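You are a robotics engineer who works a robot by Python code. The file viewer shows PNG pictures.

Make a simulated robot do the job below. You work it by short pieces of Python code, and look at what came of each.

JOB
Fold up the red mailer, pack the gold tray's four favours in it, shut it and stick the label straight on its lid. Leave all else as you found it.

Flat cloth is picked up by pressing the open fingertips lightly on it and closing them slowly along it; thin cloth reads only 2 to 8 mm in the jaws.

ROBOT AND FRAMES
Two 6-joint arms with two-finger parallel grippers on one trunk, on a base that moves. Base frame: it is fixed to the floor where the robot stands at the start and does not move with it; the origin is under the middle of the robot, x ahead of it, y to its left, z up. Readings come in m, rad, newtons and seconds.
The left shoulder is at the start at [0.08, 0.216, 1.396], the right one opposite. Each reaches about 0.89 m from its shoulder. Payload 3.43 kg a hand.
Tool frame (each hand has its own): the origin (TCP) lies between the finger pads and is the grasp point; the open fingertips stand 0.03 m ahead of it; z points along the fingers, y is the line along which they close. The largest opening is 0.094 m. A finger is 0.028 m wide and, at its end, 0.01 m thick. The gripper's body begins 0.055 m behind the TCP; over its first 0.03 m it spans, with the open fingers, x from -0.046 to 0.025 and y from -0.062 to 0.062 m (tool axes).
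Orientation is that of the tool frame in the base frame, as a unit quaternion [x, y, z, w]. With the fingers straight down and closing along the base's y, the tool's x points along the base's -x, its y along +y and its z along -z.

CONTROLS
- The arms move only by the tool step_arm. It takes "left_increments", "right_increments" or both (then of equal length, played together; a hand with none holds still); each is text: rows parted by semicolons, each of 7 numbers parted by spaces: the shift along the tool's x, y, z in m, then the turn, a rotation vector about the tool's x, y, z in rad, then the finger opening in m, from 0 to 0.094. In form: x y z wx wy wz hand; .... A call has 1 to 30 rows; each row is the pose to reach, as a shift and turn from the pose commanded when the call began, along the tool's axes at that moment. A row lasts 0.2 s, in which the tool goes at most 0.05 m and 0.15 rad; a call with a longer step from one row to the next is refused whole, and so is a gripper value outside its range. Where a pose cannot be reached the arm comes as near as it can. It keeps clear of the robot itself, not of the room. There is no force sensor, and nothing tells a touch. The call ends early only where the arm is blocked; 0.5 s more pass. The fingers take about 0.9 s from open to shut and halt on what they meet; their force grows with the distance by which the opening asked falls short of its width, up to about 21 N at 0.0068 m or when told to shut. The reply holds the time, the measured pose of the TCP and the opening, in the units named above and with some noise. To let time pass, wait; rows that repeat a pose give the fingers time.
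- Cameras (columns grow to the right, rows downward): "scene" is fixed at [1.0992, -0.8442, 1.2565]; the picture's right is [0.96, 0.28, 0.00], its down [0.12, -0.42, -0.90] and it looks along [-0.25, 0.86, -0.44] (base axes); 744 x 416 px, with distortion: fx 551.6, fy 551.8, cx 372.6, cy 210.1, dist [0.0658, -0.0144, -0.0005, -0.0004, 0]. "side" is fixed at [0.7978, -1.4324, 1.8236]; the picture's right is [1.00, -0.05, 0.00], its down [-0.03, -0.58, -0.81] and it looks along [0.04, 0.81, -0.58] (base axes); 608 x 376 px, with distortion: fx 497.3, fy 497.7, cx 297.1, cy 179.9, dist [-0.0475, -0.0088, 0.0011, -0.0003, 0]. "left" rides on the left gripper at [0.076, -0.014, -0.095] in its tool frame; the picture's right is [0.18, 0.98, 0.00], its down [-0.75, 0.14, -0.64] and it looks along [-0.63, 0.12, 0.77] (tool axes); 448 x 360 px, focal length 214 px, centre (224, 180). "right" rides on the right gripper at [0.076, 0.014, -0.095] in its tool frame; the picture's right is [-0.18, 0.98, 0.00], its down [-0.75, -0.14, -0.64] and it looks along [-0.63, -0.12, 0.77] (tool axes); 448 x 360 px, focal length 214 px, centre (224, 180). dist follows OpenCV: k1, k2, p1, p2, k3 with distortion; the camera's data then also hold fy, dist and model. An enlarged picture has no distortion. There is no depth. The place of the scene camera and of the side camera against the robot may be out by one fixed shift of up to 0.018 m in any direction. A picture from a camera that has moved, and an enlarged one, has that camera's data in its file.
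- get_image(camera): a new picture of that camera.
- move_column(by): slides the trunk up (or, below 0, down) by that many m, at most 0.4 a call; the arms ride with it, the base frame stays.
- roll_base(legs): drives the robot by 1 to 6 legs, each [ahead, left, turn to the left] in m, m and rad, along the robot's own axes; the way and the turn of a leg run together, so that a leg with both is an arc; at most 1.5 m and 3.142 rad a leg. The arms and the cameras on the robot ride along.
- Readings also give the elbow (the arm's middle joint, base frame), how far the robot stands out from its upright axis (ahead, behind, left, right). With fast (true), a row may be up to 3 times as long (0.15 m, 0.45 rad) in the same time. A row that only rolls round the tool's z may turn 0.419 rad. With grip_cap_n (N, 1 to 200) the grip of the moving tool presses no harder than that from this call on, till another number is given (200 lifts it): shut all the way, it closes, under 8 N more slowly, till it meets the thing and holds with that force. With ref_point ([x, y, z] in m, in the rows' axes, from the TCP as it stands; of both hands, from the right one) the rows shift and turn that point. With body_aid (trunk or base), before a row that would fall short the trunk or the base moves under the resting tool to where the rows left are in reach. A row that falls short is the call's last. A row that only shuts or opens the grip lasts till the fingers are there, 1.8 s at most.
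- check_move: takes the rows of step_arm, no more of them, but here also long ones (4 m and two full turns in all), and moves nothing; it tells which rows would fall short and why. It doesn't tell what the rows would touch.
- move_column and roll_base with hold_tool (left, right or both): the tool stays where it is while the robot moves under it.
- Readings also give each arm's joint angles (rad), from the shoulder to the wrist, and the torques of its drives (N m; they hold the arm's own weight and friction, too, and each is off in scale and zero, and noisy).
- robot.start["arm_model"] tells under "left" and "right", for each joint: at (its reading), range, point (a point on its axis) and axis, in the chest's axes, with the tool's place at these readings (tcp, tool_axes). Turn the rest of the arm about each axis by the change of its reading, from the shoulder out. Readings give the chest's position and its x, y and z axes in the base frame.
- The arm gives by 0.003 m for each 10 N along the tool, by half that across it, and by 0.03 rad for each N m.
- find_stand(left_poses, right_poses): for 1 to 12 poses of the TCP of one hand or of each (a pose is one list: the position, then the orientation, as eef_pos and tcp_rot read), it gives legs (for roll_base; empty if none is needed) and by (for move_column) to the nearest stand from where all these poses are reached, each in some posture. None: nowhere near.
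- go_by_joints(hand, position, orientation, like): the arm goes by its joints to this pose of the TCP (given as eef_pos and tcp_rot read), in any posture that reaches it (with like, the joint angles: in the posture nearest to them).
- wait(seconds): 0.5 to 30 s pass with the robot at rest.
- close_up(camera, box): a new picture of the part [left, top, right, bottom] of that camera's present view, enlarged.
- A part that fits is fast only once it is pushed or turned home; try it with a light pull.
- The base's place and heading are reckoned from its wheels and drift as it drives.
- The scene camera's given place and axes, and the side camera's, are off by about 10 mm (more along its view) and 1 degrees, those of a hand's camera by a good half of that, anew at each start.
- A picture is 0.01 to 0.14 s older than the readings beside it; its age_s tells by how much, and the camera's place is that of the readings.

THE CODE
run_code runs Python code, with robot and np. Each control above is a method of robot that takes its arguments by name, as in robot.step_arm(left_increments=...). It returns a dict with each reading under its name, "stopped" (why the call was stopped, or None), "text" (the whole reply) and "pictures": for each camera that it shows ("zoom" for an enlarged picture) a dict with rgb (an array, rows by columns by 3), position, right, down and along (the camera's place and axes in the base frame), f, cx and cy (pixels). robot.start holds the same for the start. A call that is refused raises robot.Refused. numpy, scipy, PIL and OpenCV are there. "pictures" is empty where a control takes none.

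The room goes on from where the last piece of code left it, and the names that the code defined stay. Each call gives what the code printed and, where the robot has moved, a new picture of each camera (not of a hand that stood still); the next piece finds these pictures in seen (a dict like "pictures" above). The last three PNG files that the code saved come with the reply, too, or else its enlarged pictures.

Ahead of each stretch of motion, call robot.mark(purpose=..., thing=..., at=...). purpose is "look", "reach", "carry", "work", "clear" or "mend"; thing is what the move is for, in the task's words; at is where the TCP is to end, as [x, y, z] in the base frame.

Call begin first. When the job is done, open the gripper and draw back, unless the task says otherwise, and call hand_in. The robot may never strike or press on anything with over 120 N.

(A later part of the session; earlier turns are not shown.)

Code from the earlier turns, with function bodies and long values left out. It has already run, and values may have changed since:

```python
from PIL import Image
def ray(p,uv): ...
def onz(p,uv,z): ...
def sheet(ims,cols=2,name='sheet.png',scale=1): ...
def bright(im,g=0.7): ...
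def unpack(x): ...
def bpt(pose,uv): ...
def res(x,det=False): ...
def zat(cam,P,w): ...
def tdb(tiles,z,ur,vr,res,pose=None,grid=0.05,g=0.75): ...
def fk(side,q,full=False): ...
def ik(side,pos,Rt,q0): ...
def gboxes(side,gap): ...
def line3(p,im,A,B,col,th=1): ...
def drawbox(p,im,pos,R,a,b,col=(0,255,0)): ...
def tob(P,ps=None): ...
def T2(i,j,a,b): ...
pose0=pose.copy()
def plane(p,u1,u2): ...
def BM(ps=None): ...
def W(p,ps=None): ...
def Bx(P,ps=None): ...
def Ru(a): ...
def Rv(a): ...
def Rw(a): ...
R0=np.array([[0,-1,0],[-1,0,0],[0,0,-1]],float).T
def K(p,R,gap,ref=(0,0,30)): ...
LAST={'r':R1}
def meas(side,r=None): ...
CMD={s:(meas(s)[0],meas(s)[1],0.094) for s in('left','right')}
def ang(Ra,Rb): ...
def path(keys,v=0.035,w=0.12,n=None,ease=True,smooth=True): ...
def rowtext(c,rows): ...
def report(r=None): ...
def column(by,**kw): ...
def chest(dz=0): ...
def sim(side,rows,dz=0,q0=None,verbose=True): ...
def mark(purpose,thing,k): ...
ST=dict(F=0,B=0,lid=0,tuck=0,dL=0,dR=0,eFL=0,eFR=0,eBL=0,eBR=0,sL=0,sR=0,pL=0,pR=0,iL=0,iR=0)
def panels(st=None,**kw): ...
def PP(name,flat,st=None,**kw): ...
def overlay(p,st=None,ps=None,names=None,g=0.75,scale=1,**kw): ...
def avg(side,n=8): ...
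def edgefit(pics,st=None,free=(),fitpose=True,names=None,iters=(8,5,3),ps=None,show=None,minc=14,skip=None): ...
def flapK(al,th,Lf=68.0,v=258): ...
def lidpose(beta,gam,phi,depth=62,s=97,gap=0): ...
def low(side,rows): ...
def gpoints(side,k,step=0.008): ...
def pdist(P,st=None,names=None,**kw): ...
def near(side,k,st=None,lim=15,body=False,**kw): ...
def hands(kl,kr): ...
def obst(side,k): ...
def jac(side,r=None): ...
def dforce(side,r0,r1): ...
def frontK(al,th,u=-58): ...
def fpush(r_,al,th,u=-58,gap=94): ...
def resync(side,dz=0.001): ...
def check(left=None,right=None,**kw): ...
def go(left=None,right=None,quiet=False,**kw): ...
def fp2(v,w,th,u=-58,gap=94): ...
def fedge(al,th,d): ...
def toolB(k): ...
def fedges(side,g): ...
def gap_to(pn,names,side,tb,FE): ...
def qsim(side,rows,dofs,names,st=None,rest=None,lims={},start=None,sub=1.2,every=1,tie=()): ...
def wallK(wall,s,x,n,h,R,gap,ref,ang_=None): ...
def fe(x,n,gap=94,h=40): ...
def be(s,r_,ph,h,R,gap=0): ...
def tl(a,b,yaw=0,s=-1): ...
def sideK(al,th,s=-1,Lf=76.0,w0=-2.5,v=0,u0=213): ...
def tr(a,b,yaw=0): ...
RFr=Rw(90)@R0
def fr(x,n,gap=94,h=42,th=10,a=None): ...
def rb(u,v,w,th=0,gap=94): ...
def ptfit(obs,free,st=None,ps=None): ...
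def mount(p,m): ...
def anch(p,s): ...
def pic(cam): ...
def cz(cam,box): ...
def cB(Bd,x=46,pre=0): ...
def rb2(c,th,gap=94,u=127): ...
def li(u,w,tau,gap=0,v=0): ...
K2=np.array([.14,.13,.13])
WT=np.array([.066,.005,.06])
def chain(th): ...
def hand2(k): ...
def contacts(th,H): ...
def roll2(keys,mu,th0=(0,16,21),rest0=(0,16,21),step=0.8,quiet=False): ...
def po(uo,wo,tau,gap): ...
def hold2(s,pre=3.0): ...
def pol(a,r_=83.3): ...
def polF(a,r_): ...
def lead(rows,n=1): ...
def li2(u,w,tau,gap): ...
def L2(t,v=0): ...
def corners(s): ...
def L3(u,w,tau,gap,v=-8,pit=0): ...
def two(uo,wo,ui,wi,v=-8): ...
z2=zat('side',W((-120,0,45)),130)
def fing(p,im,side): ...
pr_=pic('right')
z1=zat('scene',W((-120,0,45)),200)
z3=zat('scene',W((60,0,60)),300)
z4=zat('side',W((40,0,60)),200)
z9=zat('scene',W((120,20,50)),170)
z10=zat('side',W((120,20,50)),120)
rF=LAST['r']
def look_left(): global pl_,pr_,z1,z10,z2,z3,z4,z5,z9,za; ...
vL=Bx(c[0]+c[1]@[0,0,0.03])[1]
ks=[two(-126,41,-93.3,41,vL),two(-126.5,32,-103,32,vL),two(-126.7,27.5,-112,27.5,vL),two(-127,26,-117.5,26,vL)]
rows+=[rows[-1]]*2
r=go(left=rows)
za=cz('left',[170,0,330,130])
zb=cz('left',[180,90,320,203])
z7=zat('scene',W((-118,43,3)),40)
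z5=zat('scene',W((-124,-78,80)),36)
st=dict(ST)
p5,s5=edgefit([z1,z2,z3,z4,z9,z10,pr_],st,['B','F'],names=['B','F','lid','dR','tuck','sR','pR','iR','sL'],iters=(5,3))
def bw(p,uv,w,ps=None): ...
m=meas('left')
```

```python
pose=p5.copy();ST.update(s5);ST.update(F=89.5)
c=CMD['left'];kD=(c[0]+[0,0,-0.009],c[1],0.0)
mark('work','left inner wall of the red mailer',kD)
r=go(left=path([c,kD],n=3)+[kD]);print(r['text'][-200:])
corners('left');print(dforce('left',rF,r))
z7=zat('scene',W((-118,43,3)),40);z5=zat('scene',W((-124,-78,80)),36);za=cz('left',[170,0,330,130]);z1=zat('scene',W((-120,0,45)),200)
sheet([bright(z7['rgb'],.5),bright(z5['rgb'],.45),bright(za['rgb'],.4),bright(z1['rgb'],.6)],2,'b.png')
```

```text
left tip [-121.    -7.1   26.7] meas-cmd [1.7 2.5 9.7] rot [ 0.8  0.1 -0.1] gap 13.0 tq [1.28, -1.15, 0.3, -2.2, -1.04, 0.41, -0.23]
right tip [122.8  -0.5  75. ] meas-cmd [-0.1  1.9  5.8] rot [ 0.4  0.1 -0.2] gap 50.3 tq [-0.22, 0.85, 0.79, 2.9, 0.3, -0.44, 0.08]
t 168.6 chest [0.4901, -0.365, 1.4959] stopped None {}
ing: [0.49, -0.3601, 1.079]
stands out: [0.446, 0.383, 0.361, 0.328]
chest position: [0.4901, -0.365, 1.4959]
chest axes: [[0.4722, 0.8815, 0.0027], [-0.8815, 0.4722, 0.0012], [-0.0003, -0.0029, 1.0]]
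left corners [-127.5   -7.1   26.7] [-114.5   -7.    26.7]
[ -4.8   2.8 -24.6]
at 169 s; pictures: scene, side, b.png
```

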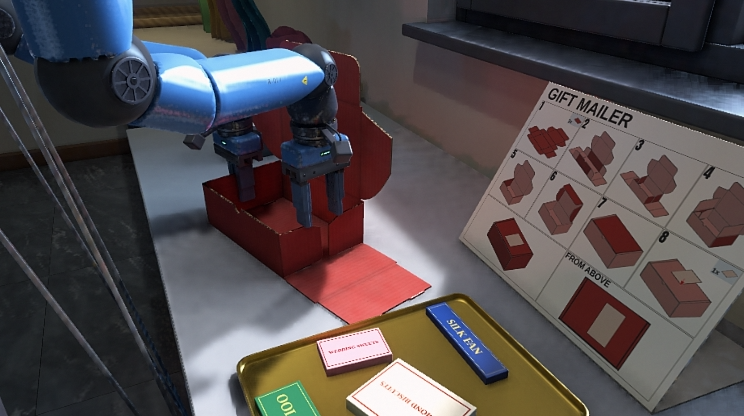

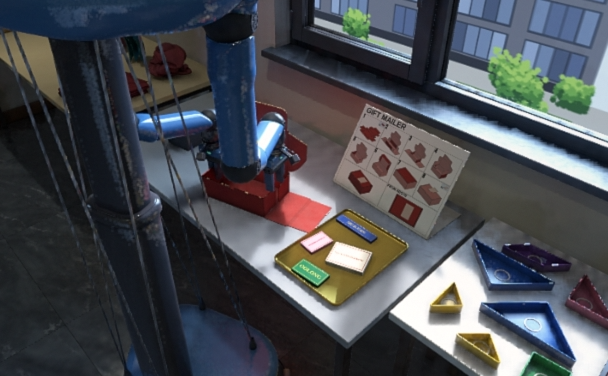

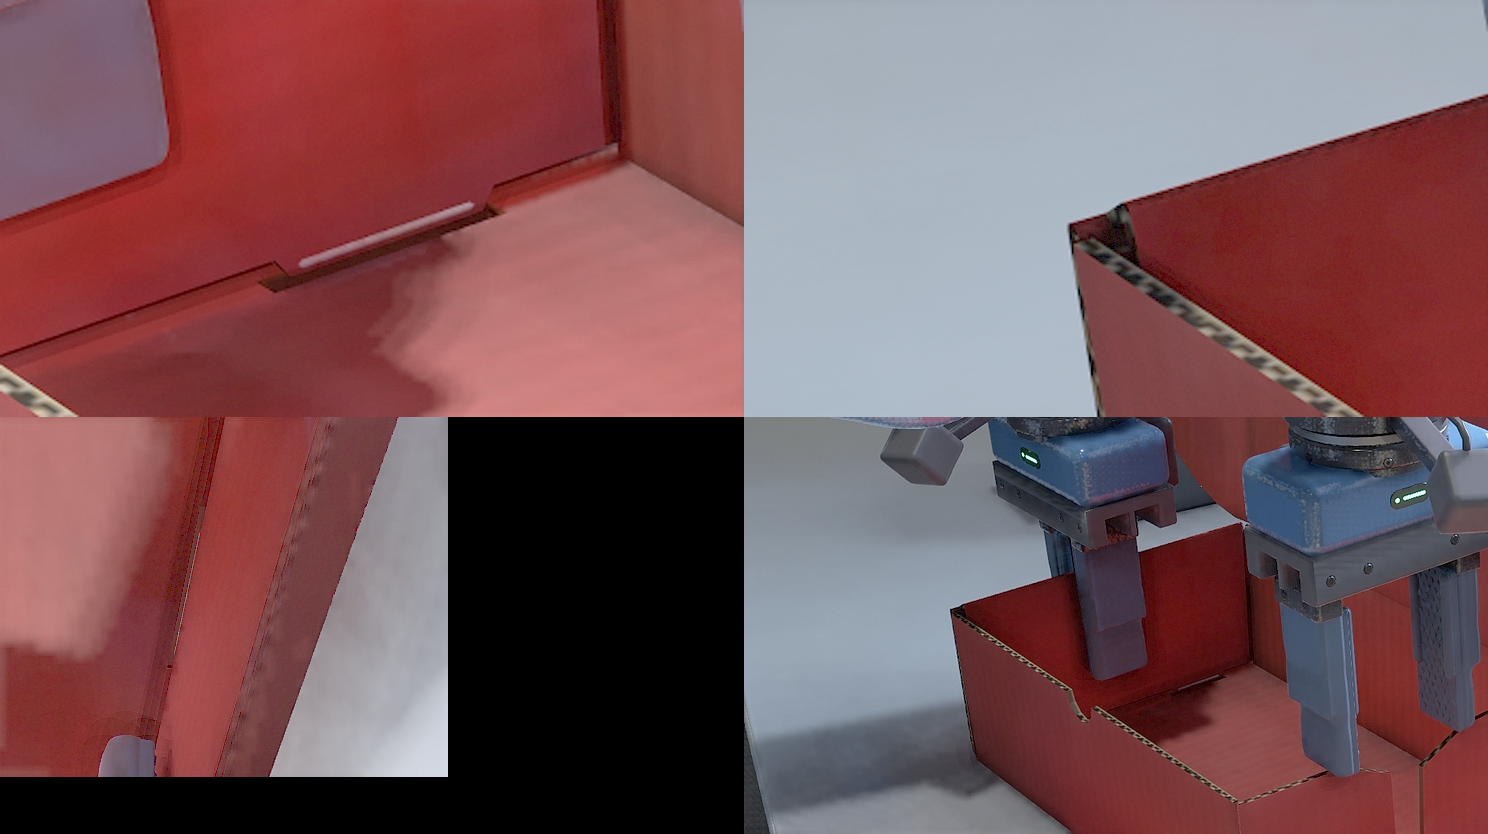

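```python
def LP(w,pit,u=-121.5,v=-9.5): return K((u,v,w),Ru(pit)@R0,0.0)
for k in(LP(20,12),LP(14,20),LP(10.7,20)):
    print(near('left',k,lim=25),low('left',[k]),near('left',k,body=True,lim=25))
print(Ru(20)@R0)
rows=path([CMD['left'],LP(16,10),LP(9,20)],n=5)+path([LP(9,20),LP(-2,20)],n=3)+[LP(-2,20)]
print(check(rows))
```

```text
{'base': 17, 'eFL': 0, 'eBL': 2, 'sL': 0, 'pL': 1, 'iL': 0} 17.1 {'eFL': 18, 'sL': 12, 'pL': 7, 'iL': 8}
{'base': 9, 'F': 22, 'eFL': 0, 'eBL': 2, 'sL': 0, 'pL': 0, 'iL': 0} 9.2 {'F': 22, 'eFL': 7, 'sL': 1, 'pL': 0, 'iL': 0}
{'base': 6, 'F': 21, 'eFL': 0, 'eBL': 2, 'sL': 0, 'pL': 0, 'iL': 0} 5.9 {'F': 21, 'eFL': 4, 'sL': 0, 'pL': 0, 'iL': 0}
[[ 0.     -1.      0.    ]
 [-0.9397  0.      0.342 ]
 [-0.342   0.     -0.9397]]
True
at 169 s; pictures: scene, side
```

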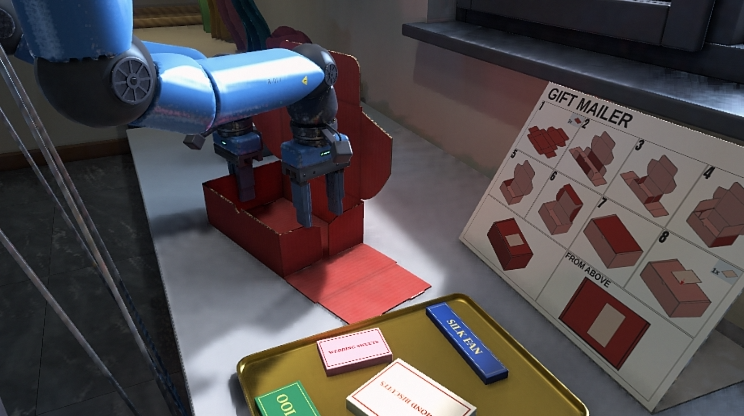

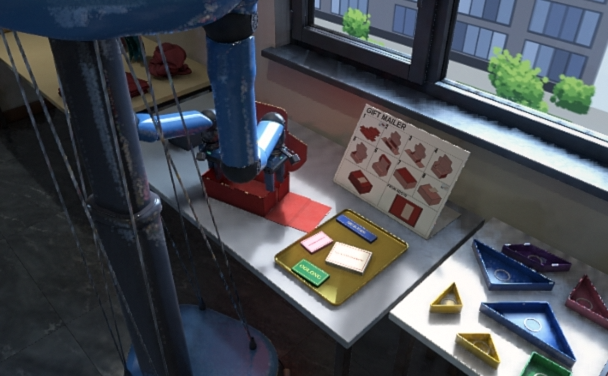

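```python
rows=path([CMD['left'],LP(19,12),LP(13,25)],n=5)+path([LP(13,25),LP(0,25)],n=3)+[LP(0,25)]
mark('work','top of the left side wall',rows[-1])
r=go(left=rows,grip_cap_n=10);print(r['text'][-200:])
corners('left');print(dforce('left',rF,r))
z7=zat('scene',W((-118,43,3)),40);z5=zat('scene',W((-124,-65,80)),60);za=cz('left',[150,0,350,160]);z1=zat('scene',W((-120,0,45)),200)
sheet([bright(z7['rgb'],.5),bright(z5['rgb'],.45),bright(za['rgb'],.4),bright(z1['rgb'],.6)],2,'b.png')
```

```text
left tip [-122.1   -2.8   12.6] meas-cmd [-0.4  6.9 12.7] rot [-0.6 -0.   0.9] gap 13.7 tq [-3.26, -8.64, 0.28, -5.65, 1.32, -1.2, -0.57]
right tip [119.9  -0.8  75.1] meas-cmd [-3.   1.7  5.9] rot [ 0.3 -0.1 -0.2] gap 50.0 tq [-0.45, 1.79, 0.87, 3.12, 0.32, -0.07, 0.17]
t 170.7 chest [0.4896, -0.3626, 1.4965] stopped None {}
ing: [0.4899, -0.36, 1.079]
stands out: [0.436, 0.383, 0.362, 0.328]
chest position: [0.4896, -0.3626, 1.4965]
chest axes: [[0.472, 0.8816, 0.0018], [-0.8816, 0.472, -0.0001], [-0.0009, -0.0015, 1.0]]
left corners [-129.    -3.    12.6] [-115.3   -2.7   12.6]
[  4.5  -4.4 -25.4]
at 171 s; pictures: scene, left, side, b.png
```

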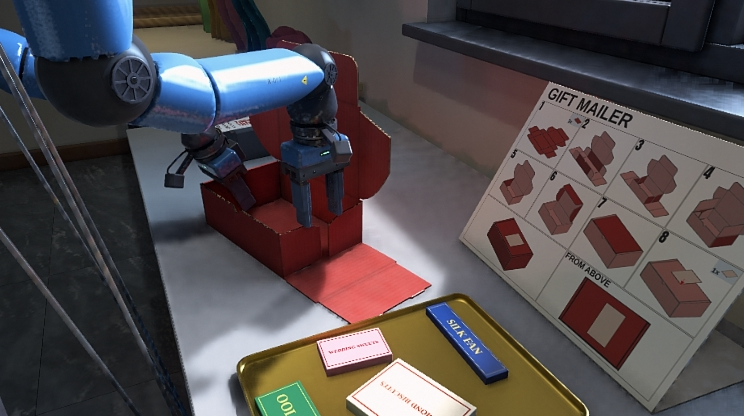

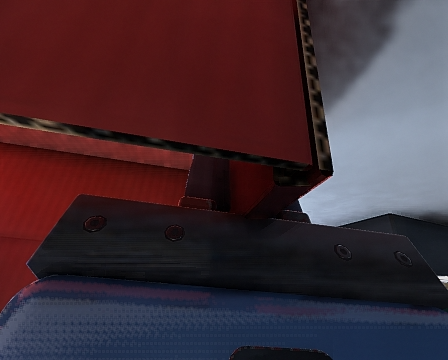

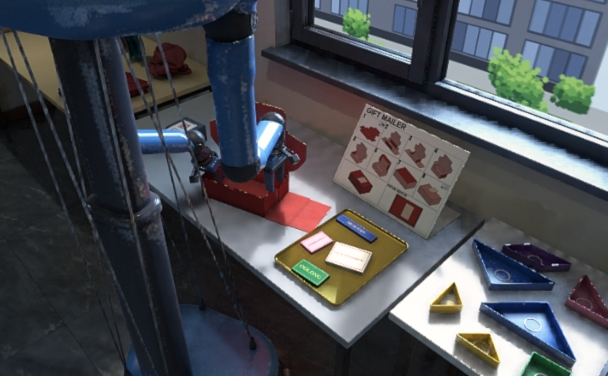

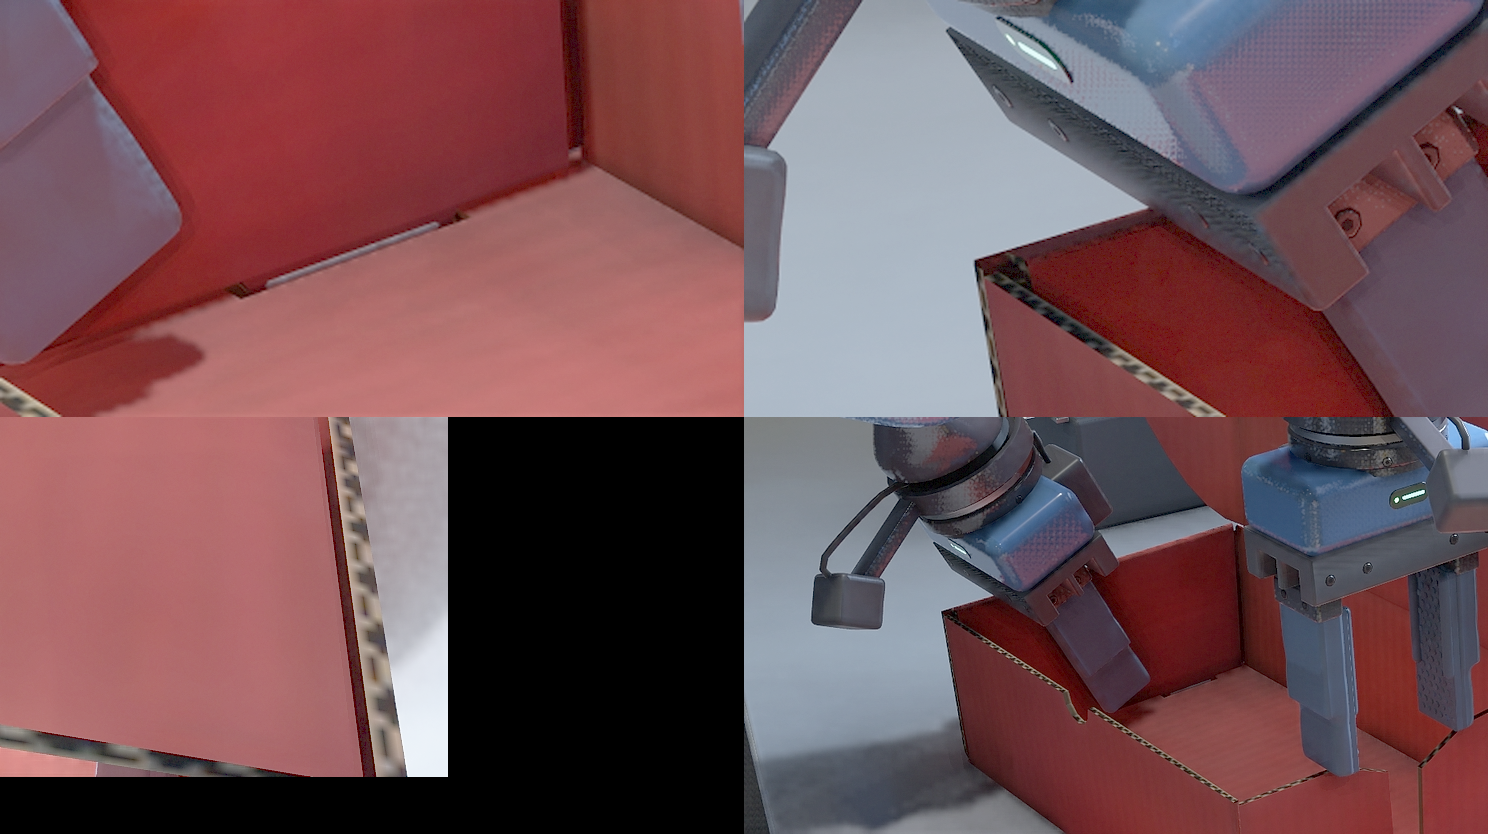

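```python
za=cz('left',[230,130,350,226]);z6=zat('side',W((-120,43,5)),40)
sheet([np.array(Image.fromarray(bright(za['rgb'],.4)).resize((896,720),Image.BICUBIC)),bright(z6['rgb'],.5)],2,'b.png')
print(r['text'])
```

```text
time_s: 170.7
left_eef_pos: [0.5853, 0.0319, 0.8026]
left_tcp_rot: [-0.477, 0.853, 0.103, 0.185]
left_finger_gap: 0.0137
left_joint angles: [-0.445, -0.194, 0.0, 1.412, -0.209, -0.833, 0.496]
left_joint torques: [-3.26, -8.64, 0.28, -5.65, 1.32, -1.2, -0.57]
left_elbow: [0.3107, -0.2102, 1.1345]
right_eef_pos: [0.7968, -0.0862, 0.8678]
right_tcp_rot: [0.96, -0.279, 0.002, -0.005]
right_finger_gap: 0.05
right_joint angles: [-0.236, -0.098, 0.0, 1.597, -0.003, -1.492, -1.262]
right_joint torques: [-0.45, 1.79, 0.87, 3.12, 0.32, -0.07, 0.17]
right_elbow: [0.7202, -0.3907, 1.1318]
left joints allow a turn about the tool's z of: [3.491, -2.443]
trunk travel left (down, up): [-0.828, 0.012]
robot x, y, heading: [0.4899, -0.36, 1.079]
stands out: [0.436, 0.383, 0.362, 0.328]
chest position: [0.4896, -0.3626, 1.4965]
chest axes: [[0.472, 0.8816, 0.0018], [-0.8816, 0.472, -0.0001], [-0.0009, -0.0015, 1.0]]
at 171 s; pictures: b.png
```

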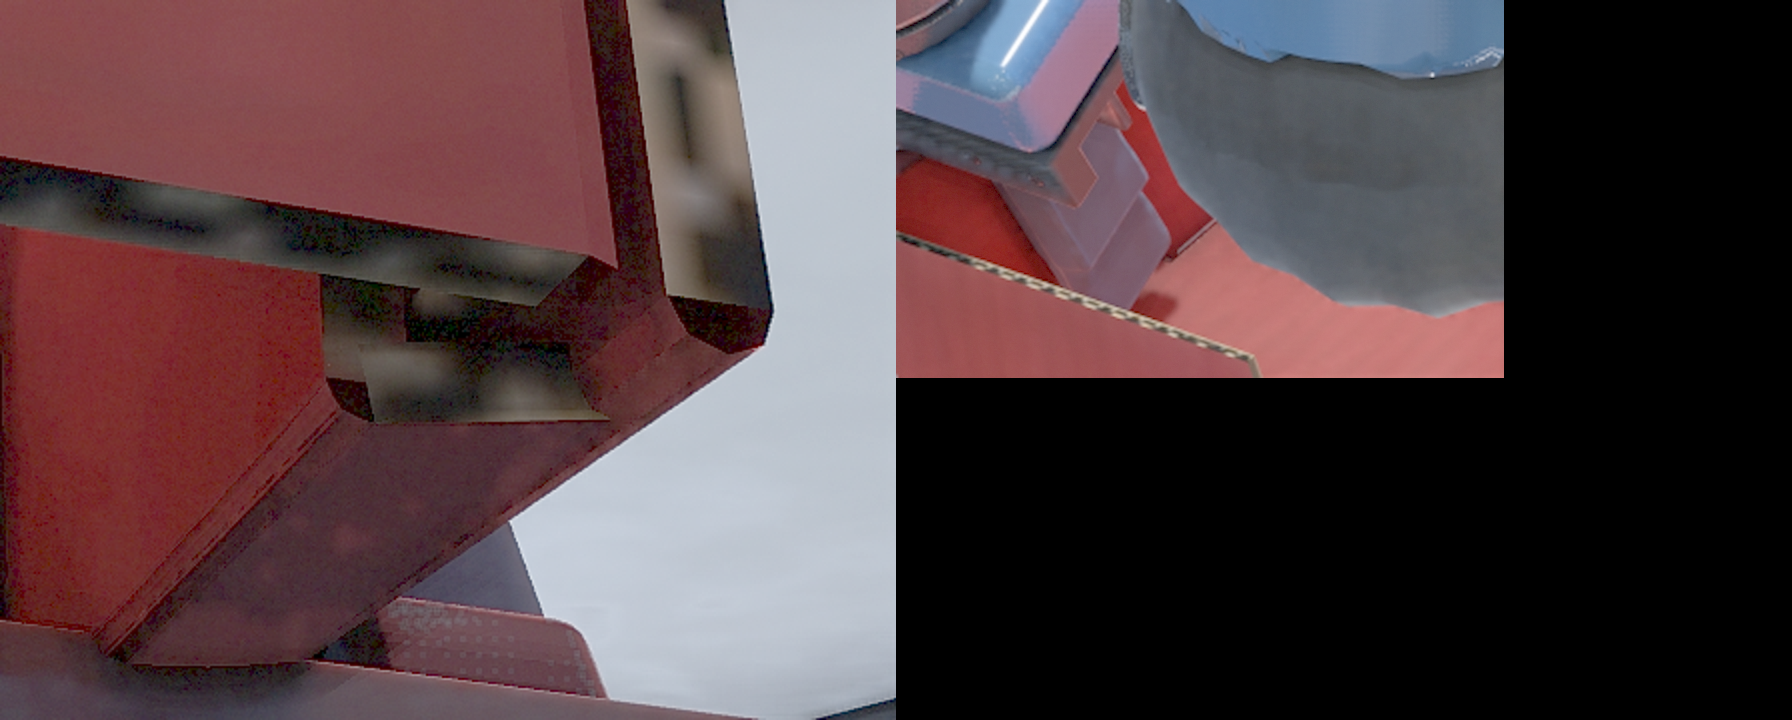

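```python
kD=LP(-9,25)
mark('work','top of the left side wall',kD)
r=go(left=[CMD['left']]+path([CMD['left'],kD],n=3)+[kD],grip_cap_n=200)
corners('left');print(dforce('left',rF,r))
z7=zat('scene',W((-118,43,3)),40);za=cz('left',[230,130,350,226])
sheet([bright(z7['rgb'],.5),np.array(Image.fromarray(bright(za['rgb'],.4)).resize((672,540),Image.BICUBIC))],2,'b.png')
```

```text
left tip [-121.    -4.5   11.7] meas-cmd [ 0.9  5.3 20.8] rot [-0.5  0.2  1. ] gap 13.6 tq [-5.39, -12.28, 0.48, -12.43, 2.56, -1.95, -0.54]
right tip [119.9  -1.   75.2] meas-cmd [-3.   1.5  6. ] rot [ 0.4 -0.  -0.2] gap 50.2 tq [-0.68, 0.75, 0.93, 3.21, 0.49, -0.53, 0.12]
t 171.8 chest [0.488, -0.3644, 1.4955] stopped None {}
left corners [-127.8   -4.6   11.7] [-114.2   -4.4   11.7]
[ 10.3  -0.8 -48.6]
at 172 s; pictures: scene, side, b.png
```

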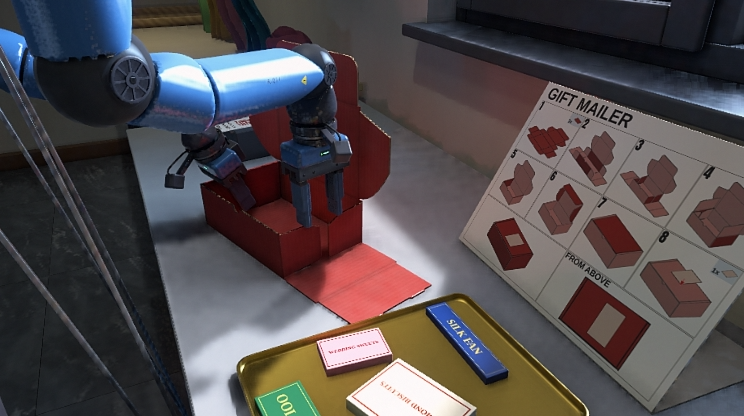

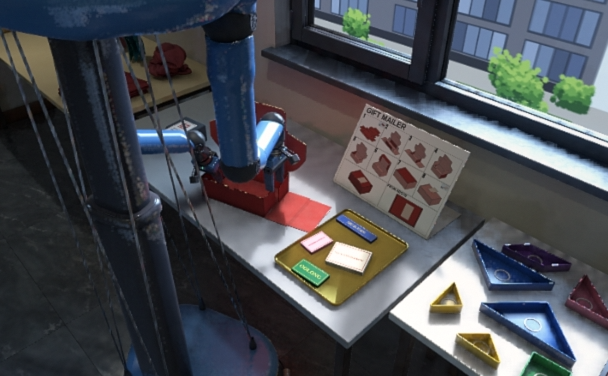

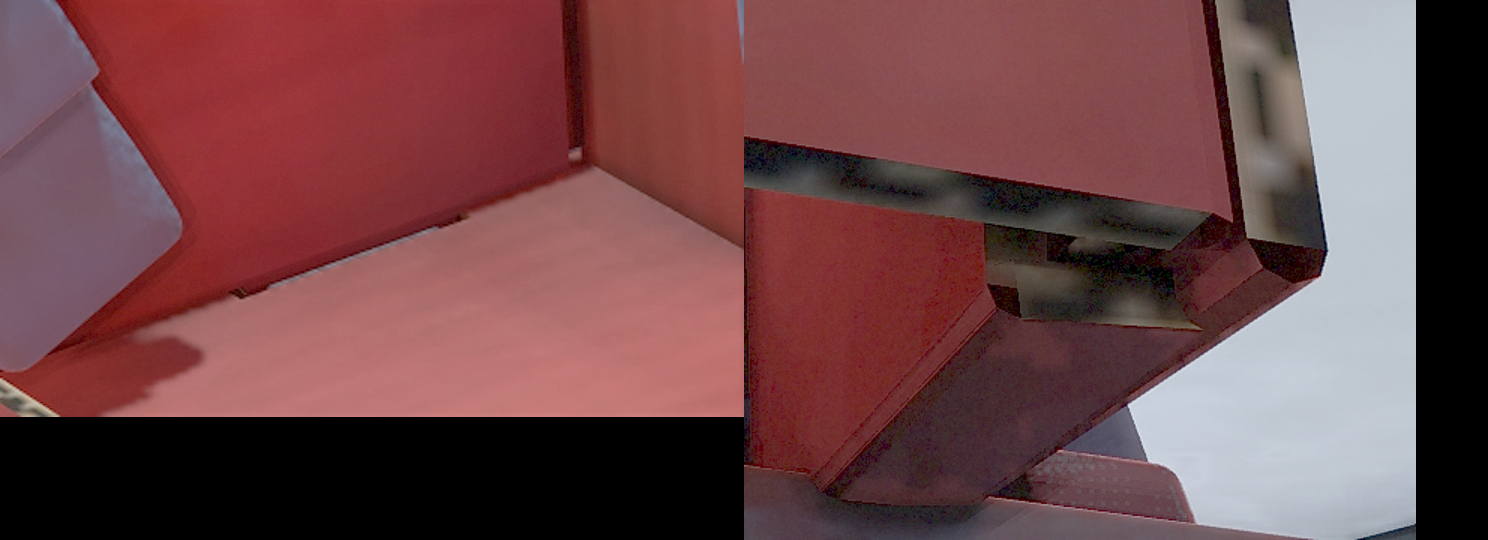

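```python
kU=K((-121.3,-5,20),Ru(22)@R0,30)
rows=path([CMD['left'],kU],n=4)
rows=[(k[0],k[1],0.0 if i<1 else 0.030) for i,k in enumerate(rows)]+[kU]
mark('clear','left side wall of the red mailer',kU)
r=go(left=rows)
corners('left');print(dforce('left',rF,r))
z7=zat('scene',W((-118,43,3)),40);za=cz('left',[210,110,360,230]);z1=zat('scene',W((-120,0,45)),200);z5=zat('scene',W((-124,-65,80)),60)
sheet([bright(z7['rgb'],.5),np.array(Image.fromarray(bright(za['rgb'],.4)).resize((518,416),Image.BICUBIC)),bright(z1['rgb'],.6),bright(z5['rgb'],.5)],2,'b.png')
```

```text
left tip [-120.8   -5.2   20.2] meas-cmd [ 0.4 -0.3  0.2] rot [ 0.2 -0.3  0.3] gap 30.5 tq [-1.64, 4.83, 0.27, 4.61, -0.11, 0.62, -0.25]
right tip [120.   -0.9  75.1] meas-cmd [-3.   1.6  5.9] rot [ 0.2 -0.1 -0.2] gap 50.2 tq [-0.05, 3.54, 0.81, 3.08, 0.15, 0.18, 0.08]
t 174.0 chest [0.4886, -0.3625, 1.4968] stopped None {}
left corners [-136.    -5.3   20.2] [-105.5   -5.2   20.3]
[ 0.9 -0.  -0.5]
at 174 s; pictures: scene, left, side, b.png
```

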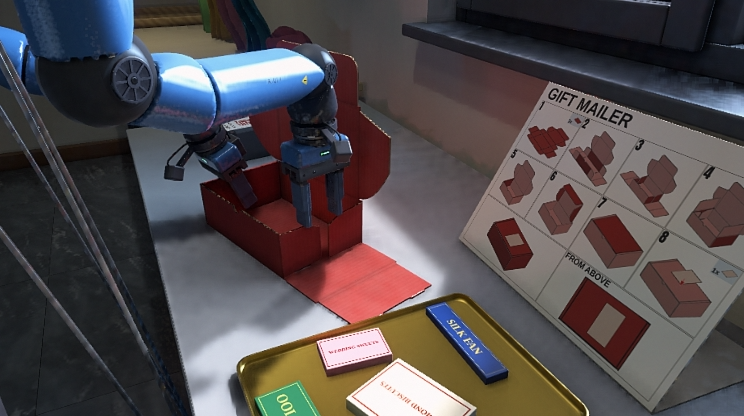

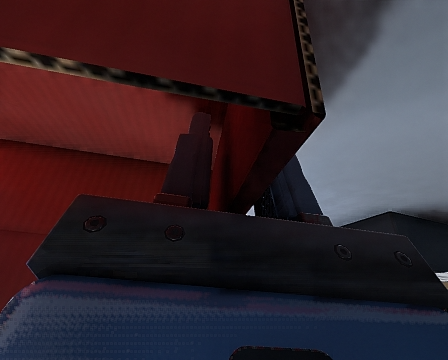

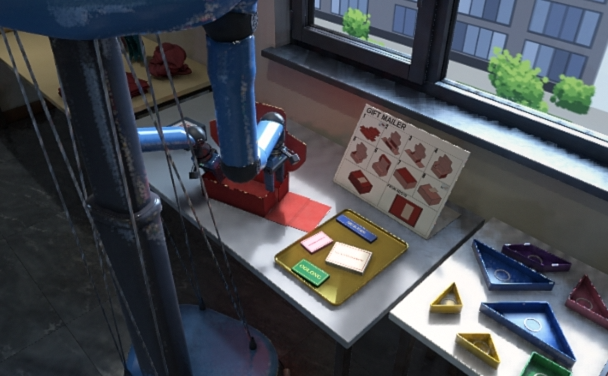

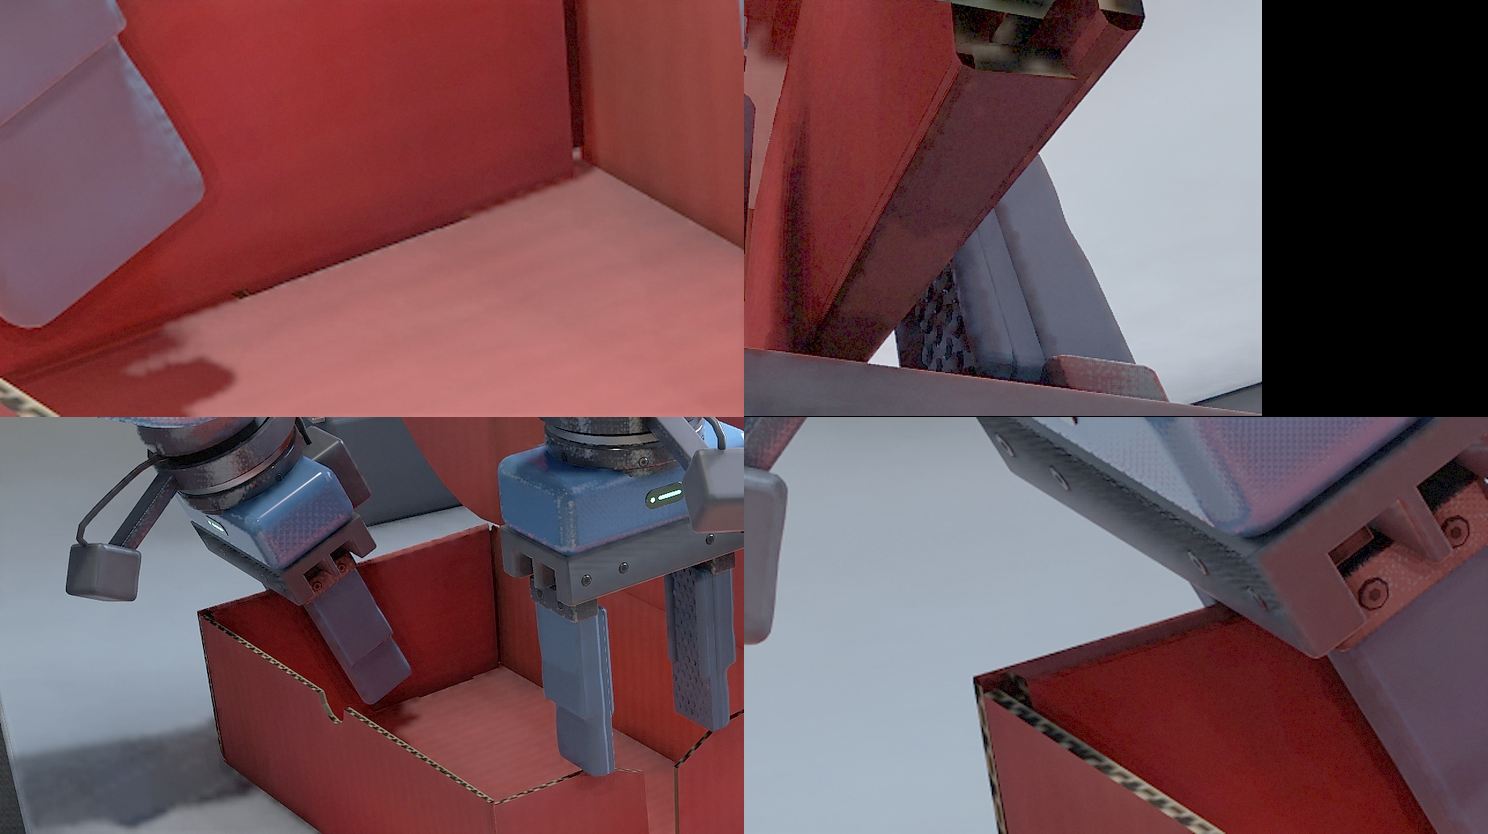

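```python
ST.update(sL=90,pL=90,iL=90,eFL=90,eBL=90)
z3=zat('scene',W((60,0,60)),300);z4=zat('side',W((40,0,60)),200);z15=zat('scene',W((270,0,0)),220);z16=zat('side',W((270,0,0)),130);pr_=pic('right')
p5,s5=edgefit([z3,z4,z15,z16,pr_],ST,['B','F'],names=['B','F','lid','dR','tuck','sR','pR','iR'],iters=(5,3,2))
print(np.degrees(p5[3]),p5,Bx(p5[:3],pose0))
sheet([overlay(z3,s5,p5),overlay(z4,s5,p5),overlay(z15,s5,p5),overlay(z16,s5,p5)],2,'b.png')
```

```text
n [197, 247, 67, 105, 56] med 0.43 shift [-0.1 -2.2  0. ] yaw 0.75 {'B': np.float64(87.3), 'F': np.float64(91.8)}
58.22766507190025 [ 0.6951 -0.0227  0.7627  1.0163] [  7.3122 -22.2379   0.8378]
at 174 s; pictures: b.png
```

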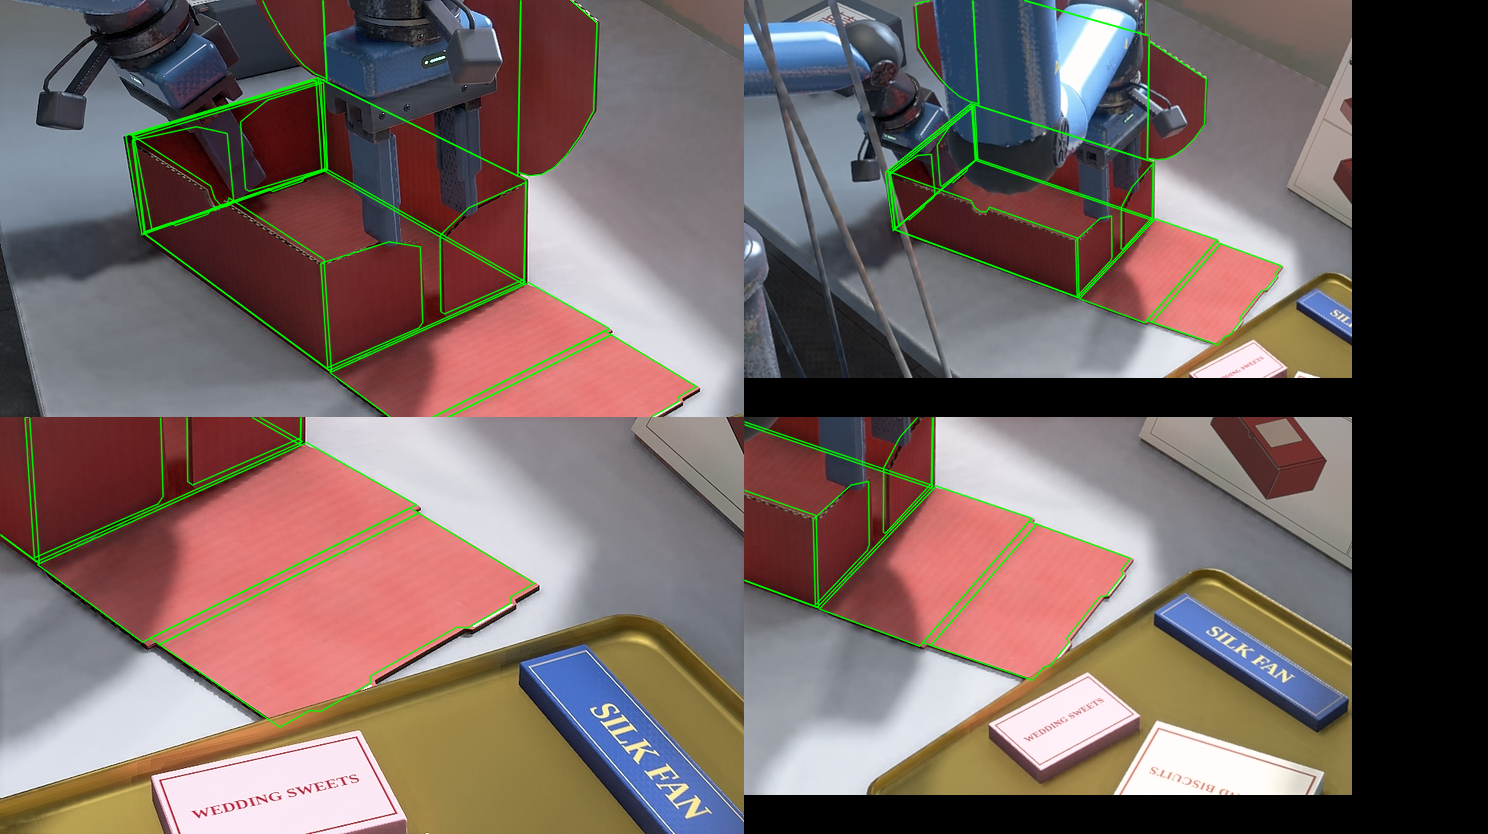

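```python
pose=p5.copy();ST.update(s5);ST['F']=89.5
def plane(p,a,b):
    d=ray(p,[a,b]);n=np.cross(d[0],d[1]);return n/np.linalg.norm(n),p['position']
n2,o2=plane(z16,(135,361),(435,158))
for uv in[(60,365),(300,290),(580,204)]:
    d=ray(z15,[uv])[0];t=((o2-z15['position'])@n2)/(d@n2);print(Bx(z15['position']+t*d).round(1),bw(z15,uv,12))
print(K2,WT)
```

```text
[ 271.7 -167.     8.7] [[ 275. -169.   12.]]
[300.5 -69.5   9.8] [[302.7 -71.3  12. ]]
[336.9  59.7   8.8] [[339.7  56.3  12. ]]
[0.14 0.13 0.13] [0.066 0.005 0.06 ]
at 174 s; pictures: none, as the robot has not moved
```

```python
c=CMD['left'];dU=BM()@np.array([-0.035,0,0])
kc=(c[0],c[1],0.0);ks=(c[0]+dU,c[1],0.0);ko=(ks[0],ks[1],0.032)
rl=[kc,kc]+path([kc,ks],n=4)+[ko]
oldpose=pose.copy();pose[:3]+=dU
kH=K((-48,0,-8),R0,0)
p_=path([ko,K((-121,-6,60),Ru(11)@R0,32),K((-119,-6,98),Ru(2)@R0,32),K((-80,-4,102),R0,5),K((-52,0,65),R0,0),K((-48,0,10),R0,0),kH],v=0.035)
rl+=p_+[kH]
def RS(u,w,th=4.2,gap=70,v=0): return K((u,v,w),Rv(th)@R0,gap,(0,-gap/2,30))
cr=CMD['right'];kR=RS(304,22)
rr=path([cr,(cr[0]+[0,0,0.03],cr[1],0.055),K((200,-5,118),Rw(-45)@RFr,65),RS(295,80,2),kR],v=0.025,w=0.11)
print(len(rl),len(rr),[near('left',k,lim=6) for k in p_],[near('right',k,lim=12) for k in rr[5:]],obst('right',kR))
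print(check(rl,rr))
```

```text
17 21 [{}, {}, {}, {}, {}, {}, {}, {}, {'base': 0}] [{}, {}, {}, {}, {}, {}, {}, {}, {}, {}, {}, {}, {}, {}, {}, {}] (550, 173)
True
at 174 s; pictures: scene, side
```

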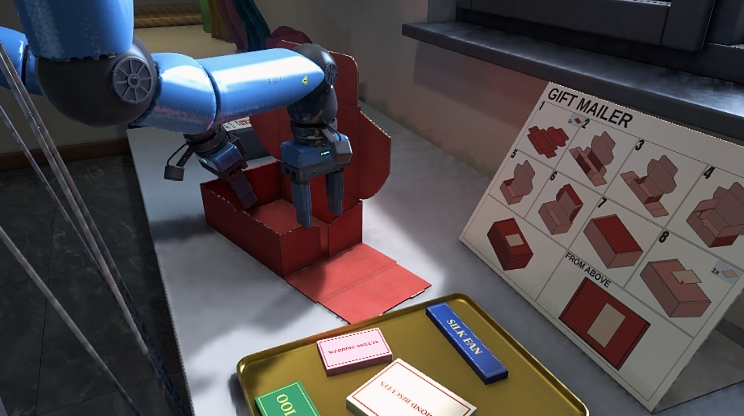

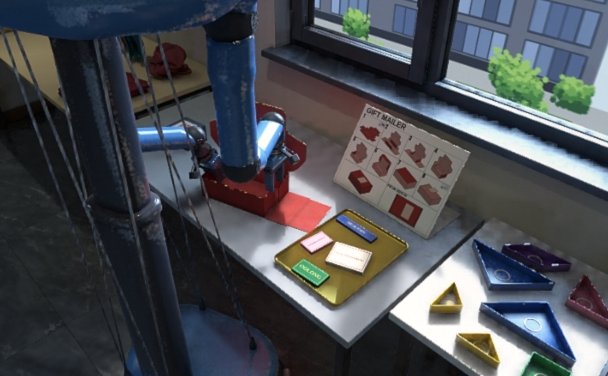

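```python
rl=[kc,kc]+path([kc,ks],n=4)+[ko,ko,ko]+p_+[kH]
mark('carry','red mailer',kH)
r=go(left=rl,right=rr)
print(dforce('left',rF,r))
pr_=pic('right');pl_=pic('left')
z3=zat('scene',W((60,0,60)),300);z4=zat('side',W((40,0,60)),200);z15=zat('scene',W((270,0,0)),220);z16=zat('side',W((270,0,0)),130)
p5,s5=edgefit([z3,z4,z15,z16,pr_],ST,['B','F','eBR','eFR'],names=['B','F','lid','dR','tuck','sR','pR','iR','eBR','eFR'],iters=(8,5,3,2))
p6,s6=edgefit([pr_],s5,[],ps=p5,names=['sR','pR','iR'],iters=(5,3,2))
sheet([overlay(z3,s5,p5),overlay(pr_,s5,p5,scale=1.15),fing(z15,overlay(z15,s5,p5),'right'),fing(z16,overlay(z16,s5,p5),'right')],2,'b.png')
```

```text
STOPPED time_s: 178.3
left_eef_pos: [0.6233, 0.0254, 0.7932]
left_tcp_rot: [-0.488, 0.873, 0.0, 0.002]
left_finger_gap: 0.0001
left_joint angles: [-0.435, 0.087, 0.0, 1.147, 0.002, -1.232, 0.375]
left_joint torques: [-1.41, 8.75, 0.24, 4.42, 0.11, 0.19, -0.24]
left_elbow: [0.3917, -0.1477, 1.1387]
right_eef_pos: [0.8889, -0.1397, 0.871]
right_tcp_rot: [-0.491, 0.871, 0.021, -0.014]
right_finger_gap: 0.0725
right_joint angles: [0.138, -0.127, 0.0, 1.641, 0.047, -1.52, -0.089]
right_joint torques: [-0.44, 6.46, 0.95, 6.08, 0.01, -0.09, 0.14]
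right_elbow: [0.7152, -0.4009, 1.1341]
left joints allow a turn about the tool's z of: [3.316, -2.618]
right joints allow a turn about the tool's z of: [2.967, -2.793]
trunk travel left (down, up): [-0.827, 0.013]
robot x, y, heading: [0.49, -0.3601, 1.079]
stands out: [0.454, 0.383, 0.361, 0.328]
chest position: [0.4895, -0.361, 1.4953]
chest axes: [[0.4723, 0.8815, -0.0001], [-0.8815, 0.4723, -0.0002], [-0.0001, 0.0002, 1.0]]
stopped in row 20 (left hand): the arm was blocked; the commanded pose is now the measured one
left tip [-51.2   3.2   0.5] meas-cmd [-3.3  3.1  8.5] rot [ 0.2 -0.1  0.2] gap 0.1 tq [-1.41, 8.75, 0.24, 4.42, 0.11, 0.19, -0.24]
right tip [259.9   2.4  78.3] meas-cmd [-9.9  2.6 53.8] rot [-0.2 -1.3  0.6] gap 72.5 tq [-0.44, 6.46, 0.95, 6.08, 0.01, -0.09, 0.14]
t 178.3 chest [0.4895, -0.361, 1.4953] stopped stopped in row 20 (left hand): the arm was blocked; the commanded pose is now the measured one {}
!!! time_s: 178.3
left_eef_pos: [0.6233, 0.0254, 0.7932]
left_tcp_rot: [-0.488, 0.873, 0.0, 0.002]
left_finger_gap: 0.0001
left_joint angles: [-0.435, 0.087, 0.0, 1.147, 0.002, -1.232, 0.375]
left_joint torques: [-1.41, 8.75, 0.24, 4.42, 0.11, 0.19, -0.24]
left_elbow: [0.3917, -0.1477, 1.1387]
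right_eef_pos: [0.8889, -0.1397, 0.871]
right_tcp_rot: [-0.491, 0.871, 0.021, -0.014]
right_finger_gap: 0.0725
right_joint angles: [0.138, -0.127, 0.0, 1.641, 0.047, -1.52, -0.089]
right_joint torques: [-0.44, 6.46, 0.95, 6.08, 0.01, -0.09, 0.14]
right_elbow: [0.7152, -0.4009, 1.1341]
left joints allow a turn about the tool's z of: [3.316, -2.618]
right joints allow a turn about the tool's z of: [2.967, -2.793]
trunk travel left (down, up): [-0.827, 0.013]
robot x, y, heading: [0.49, -0.3601, 1.079]
stands out: [0.454, 0.383, 0.361, 0.328]
chest position: [0.4895, -0.361, 1.4953]
chest axes: [[0.4723, 0.8815, -0.0001], [-0.8815, 0.4723, -0.0002], [-0.0001, 0.0002, 1.0]]
stopped in row 20 (left hand): the arm was blocked; the commanded pose is now the measured one
Traceback (most recent call last):
  File "code127", line 3, in <module>
    r=go(left=rl,right=rr)
  File "code50", line 15, in go
    if 'out of reach' in r['text'] or r['stopped']: print('!!!',r['text']);raise RuntimeError('fell short')
                                                                           ^^^^^^^^^^^^^^^^^^^^^^^^^^^^^^^^
RuntimeError: fell short
at 178 s; pictures: scene, right, left, side
```

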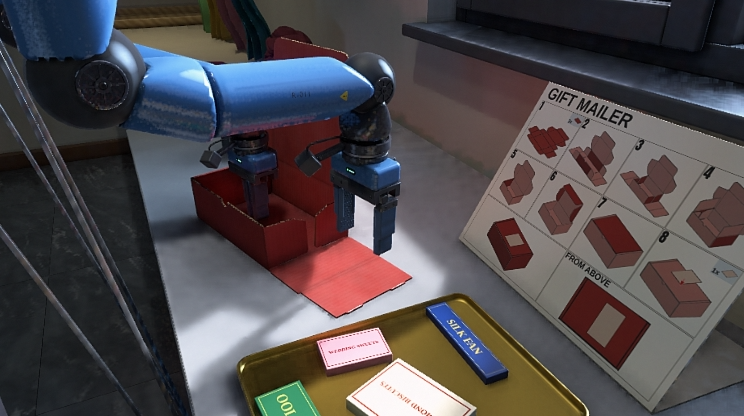

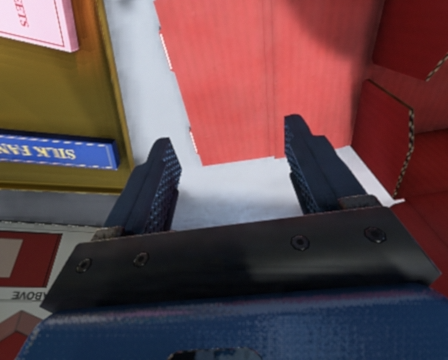

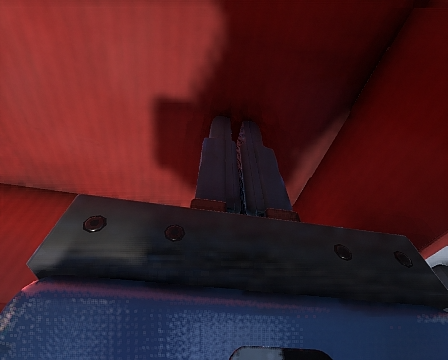

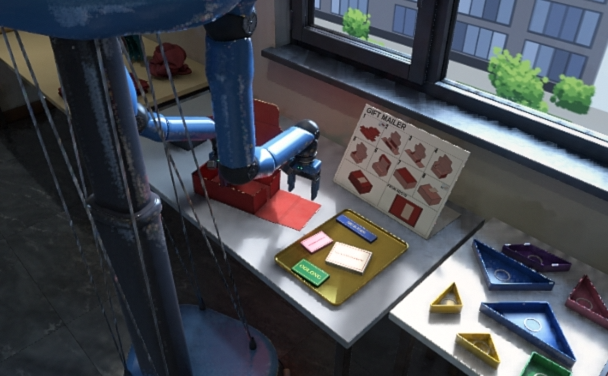

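```python
g=robot.get_image(camera='right');print([k for k in g.keys()])
if 'left_eef_pos' in g: LAST['r']=g
resync('left',0);resync('right',0);CMD['right']=(CMD['right'][0],CMD['right'][1],0.070);report()
pr_=pic('right');pl_=pic('left')
z3=zat('scene',W((60,0,60)),300);z4=zat('side',W((40,0,60)),200);z15=zat('scene',W((270,0,0)),220);z16=zat('side',W((270,0,0)),130)
p5,s5=edgefit([z3,z4,z15,z16,pr_],ST,['B','F','eBR','eFR'],names=['B','F','lid','dR','tuck','sR','pR','iR','eBR','eFR'],iters=(8,5,3,2))
p6,s6=edgefit([pr_],s5,[],ps=p5,names=['sR','pR','iR'],iters=(5,3,2))
sheet([overlay(z3,s5,p5),overlay(pr_,s5,p5,scale=1.15),fing(z15,overlay(z15,s5,p5),'right'),fing(z16,overlay(z16,s5,p5),'right')],2,'b.png')
```

```text
['stopped', 'text', 'taken', 'pictures']
left tip [-51.2   3.2   0.5] meas-cmd [0. 0. 0.] rot [0. 0. 0.] gap 0.1 tq [-1.41, 8.75, 0.24, 4.42, 0.11, 0.19, -0.24]
right tip [259.9   2.4  78.3] meas-cmd [0. 0. 0.] rot [0. 0. 0.] gap 72.5 tq [-0.44, 6.46, 0.95, 6.08, 0.01, -0.09, 0.14]
t 178.3 chest [0.4895, -0.361, 1.4953] stopped stopped in row 20 (left hand): the arm was blocked; the commanded pose is now the measured one {}
n [212, 242, 92, 141, 78] med 0.38 shift [-0.4 -2.4  0. ] yaw -0.81 {'B': np.float64(85.0), 'F': np.float64(91.8), 'eBR': np.float64(84.1), 'eFR': np.float64(89.0)}
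n [38] med 0.04 shift [-0.8 -4.4  0. ] yaw -0.30 {}
at 178 s; pictures: b.png
```

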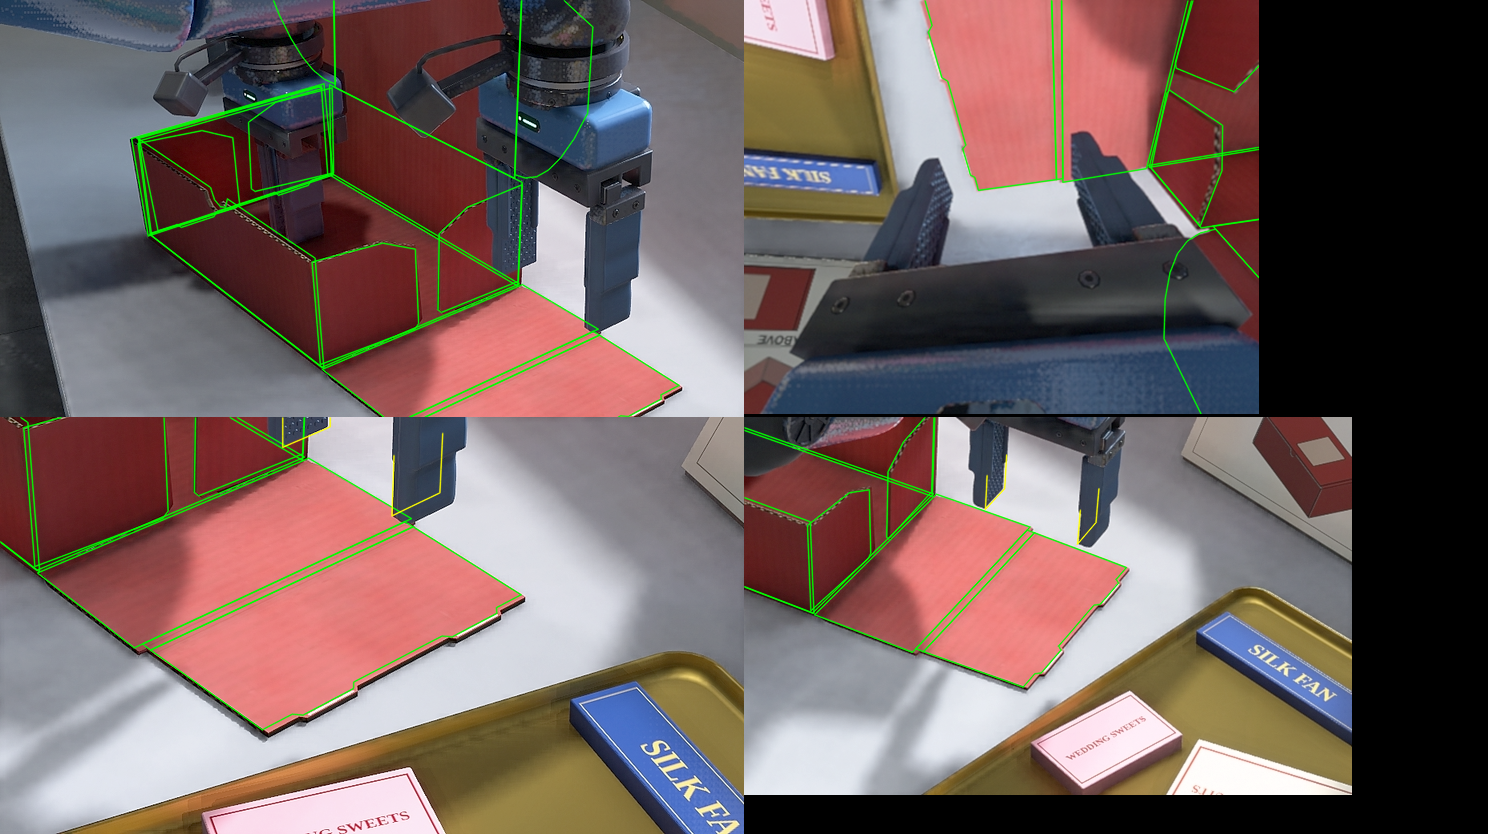

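```python
pose=p5.copy();ST.update(s5);ST['F']=89
c=CMD['left'];kH=(c[0]+[0,0,-0.009],c[1],0.0)
kR=RS(303,12)
mark('reach','right side wall of the red mailer',kR)
r=go(left=path([c,kH],n=4),right=path([CMD['right'],kR],n=4))
print(dforce('left',rF,r));corners('right');rN=r
pr_=pic('right')
p6,s6=edgefit([pr_],ST,[],names=['sR','pR','iR'],iters=(5,3,2))
zz=zat('right',W((295,0,0)),130)
sheet([overlay(pr_,scale=1.6),overlay(zz,scale=1.6)],2,'b.png')
```

```text
left tip [-50.9   4.8   0.2] meas-cmd [ 0.1 -0.1  8.7] rot [-0.1  0.1  0. ] gap 0.1 tq [-1.67, 4.93, 0.52, 0.57, 0.36, 1.45, -0.25]
right tip [268.4  -0.4  15. ] meas-cmd [ 0.1 -0.4  0.4] rot [-0.  -0.4 -0. ] gap 70.0 tq [-0.41, 7.84, 0.85, 5.67, 0.06, -0.07, 0.14]
t 180.3 chest [0.4889, -0.3643, 1.4953] stopped None {}
[  3.8   5.2 -20.8]
right corners [233.5  -0.3  17.3] [303.3  -0.4  12.6]
n [41] med 0.05 shift [ 1.2 -3.1  0. ] yaw 0.57 {}
at 180 s; pictures: scene, right, side, b.png
```

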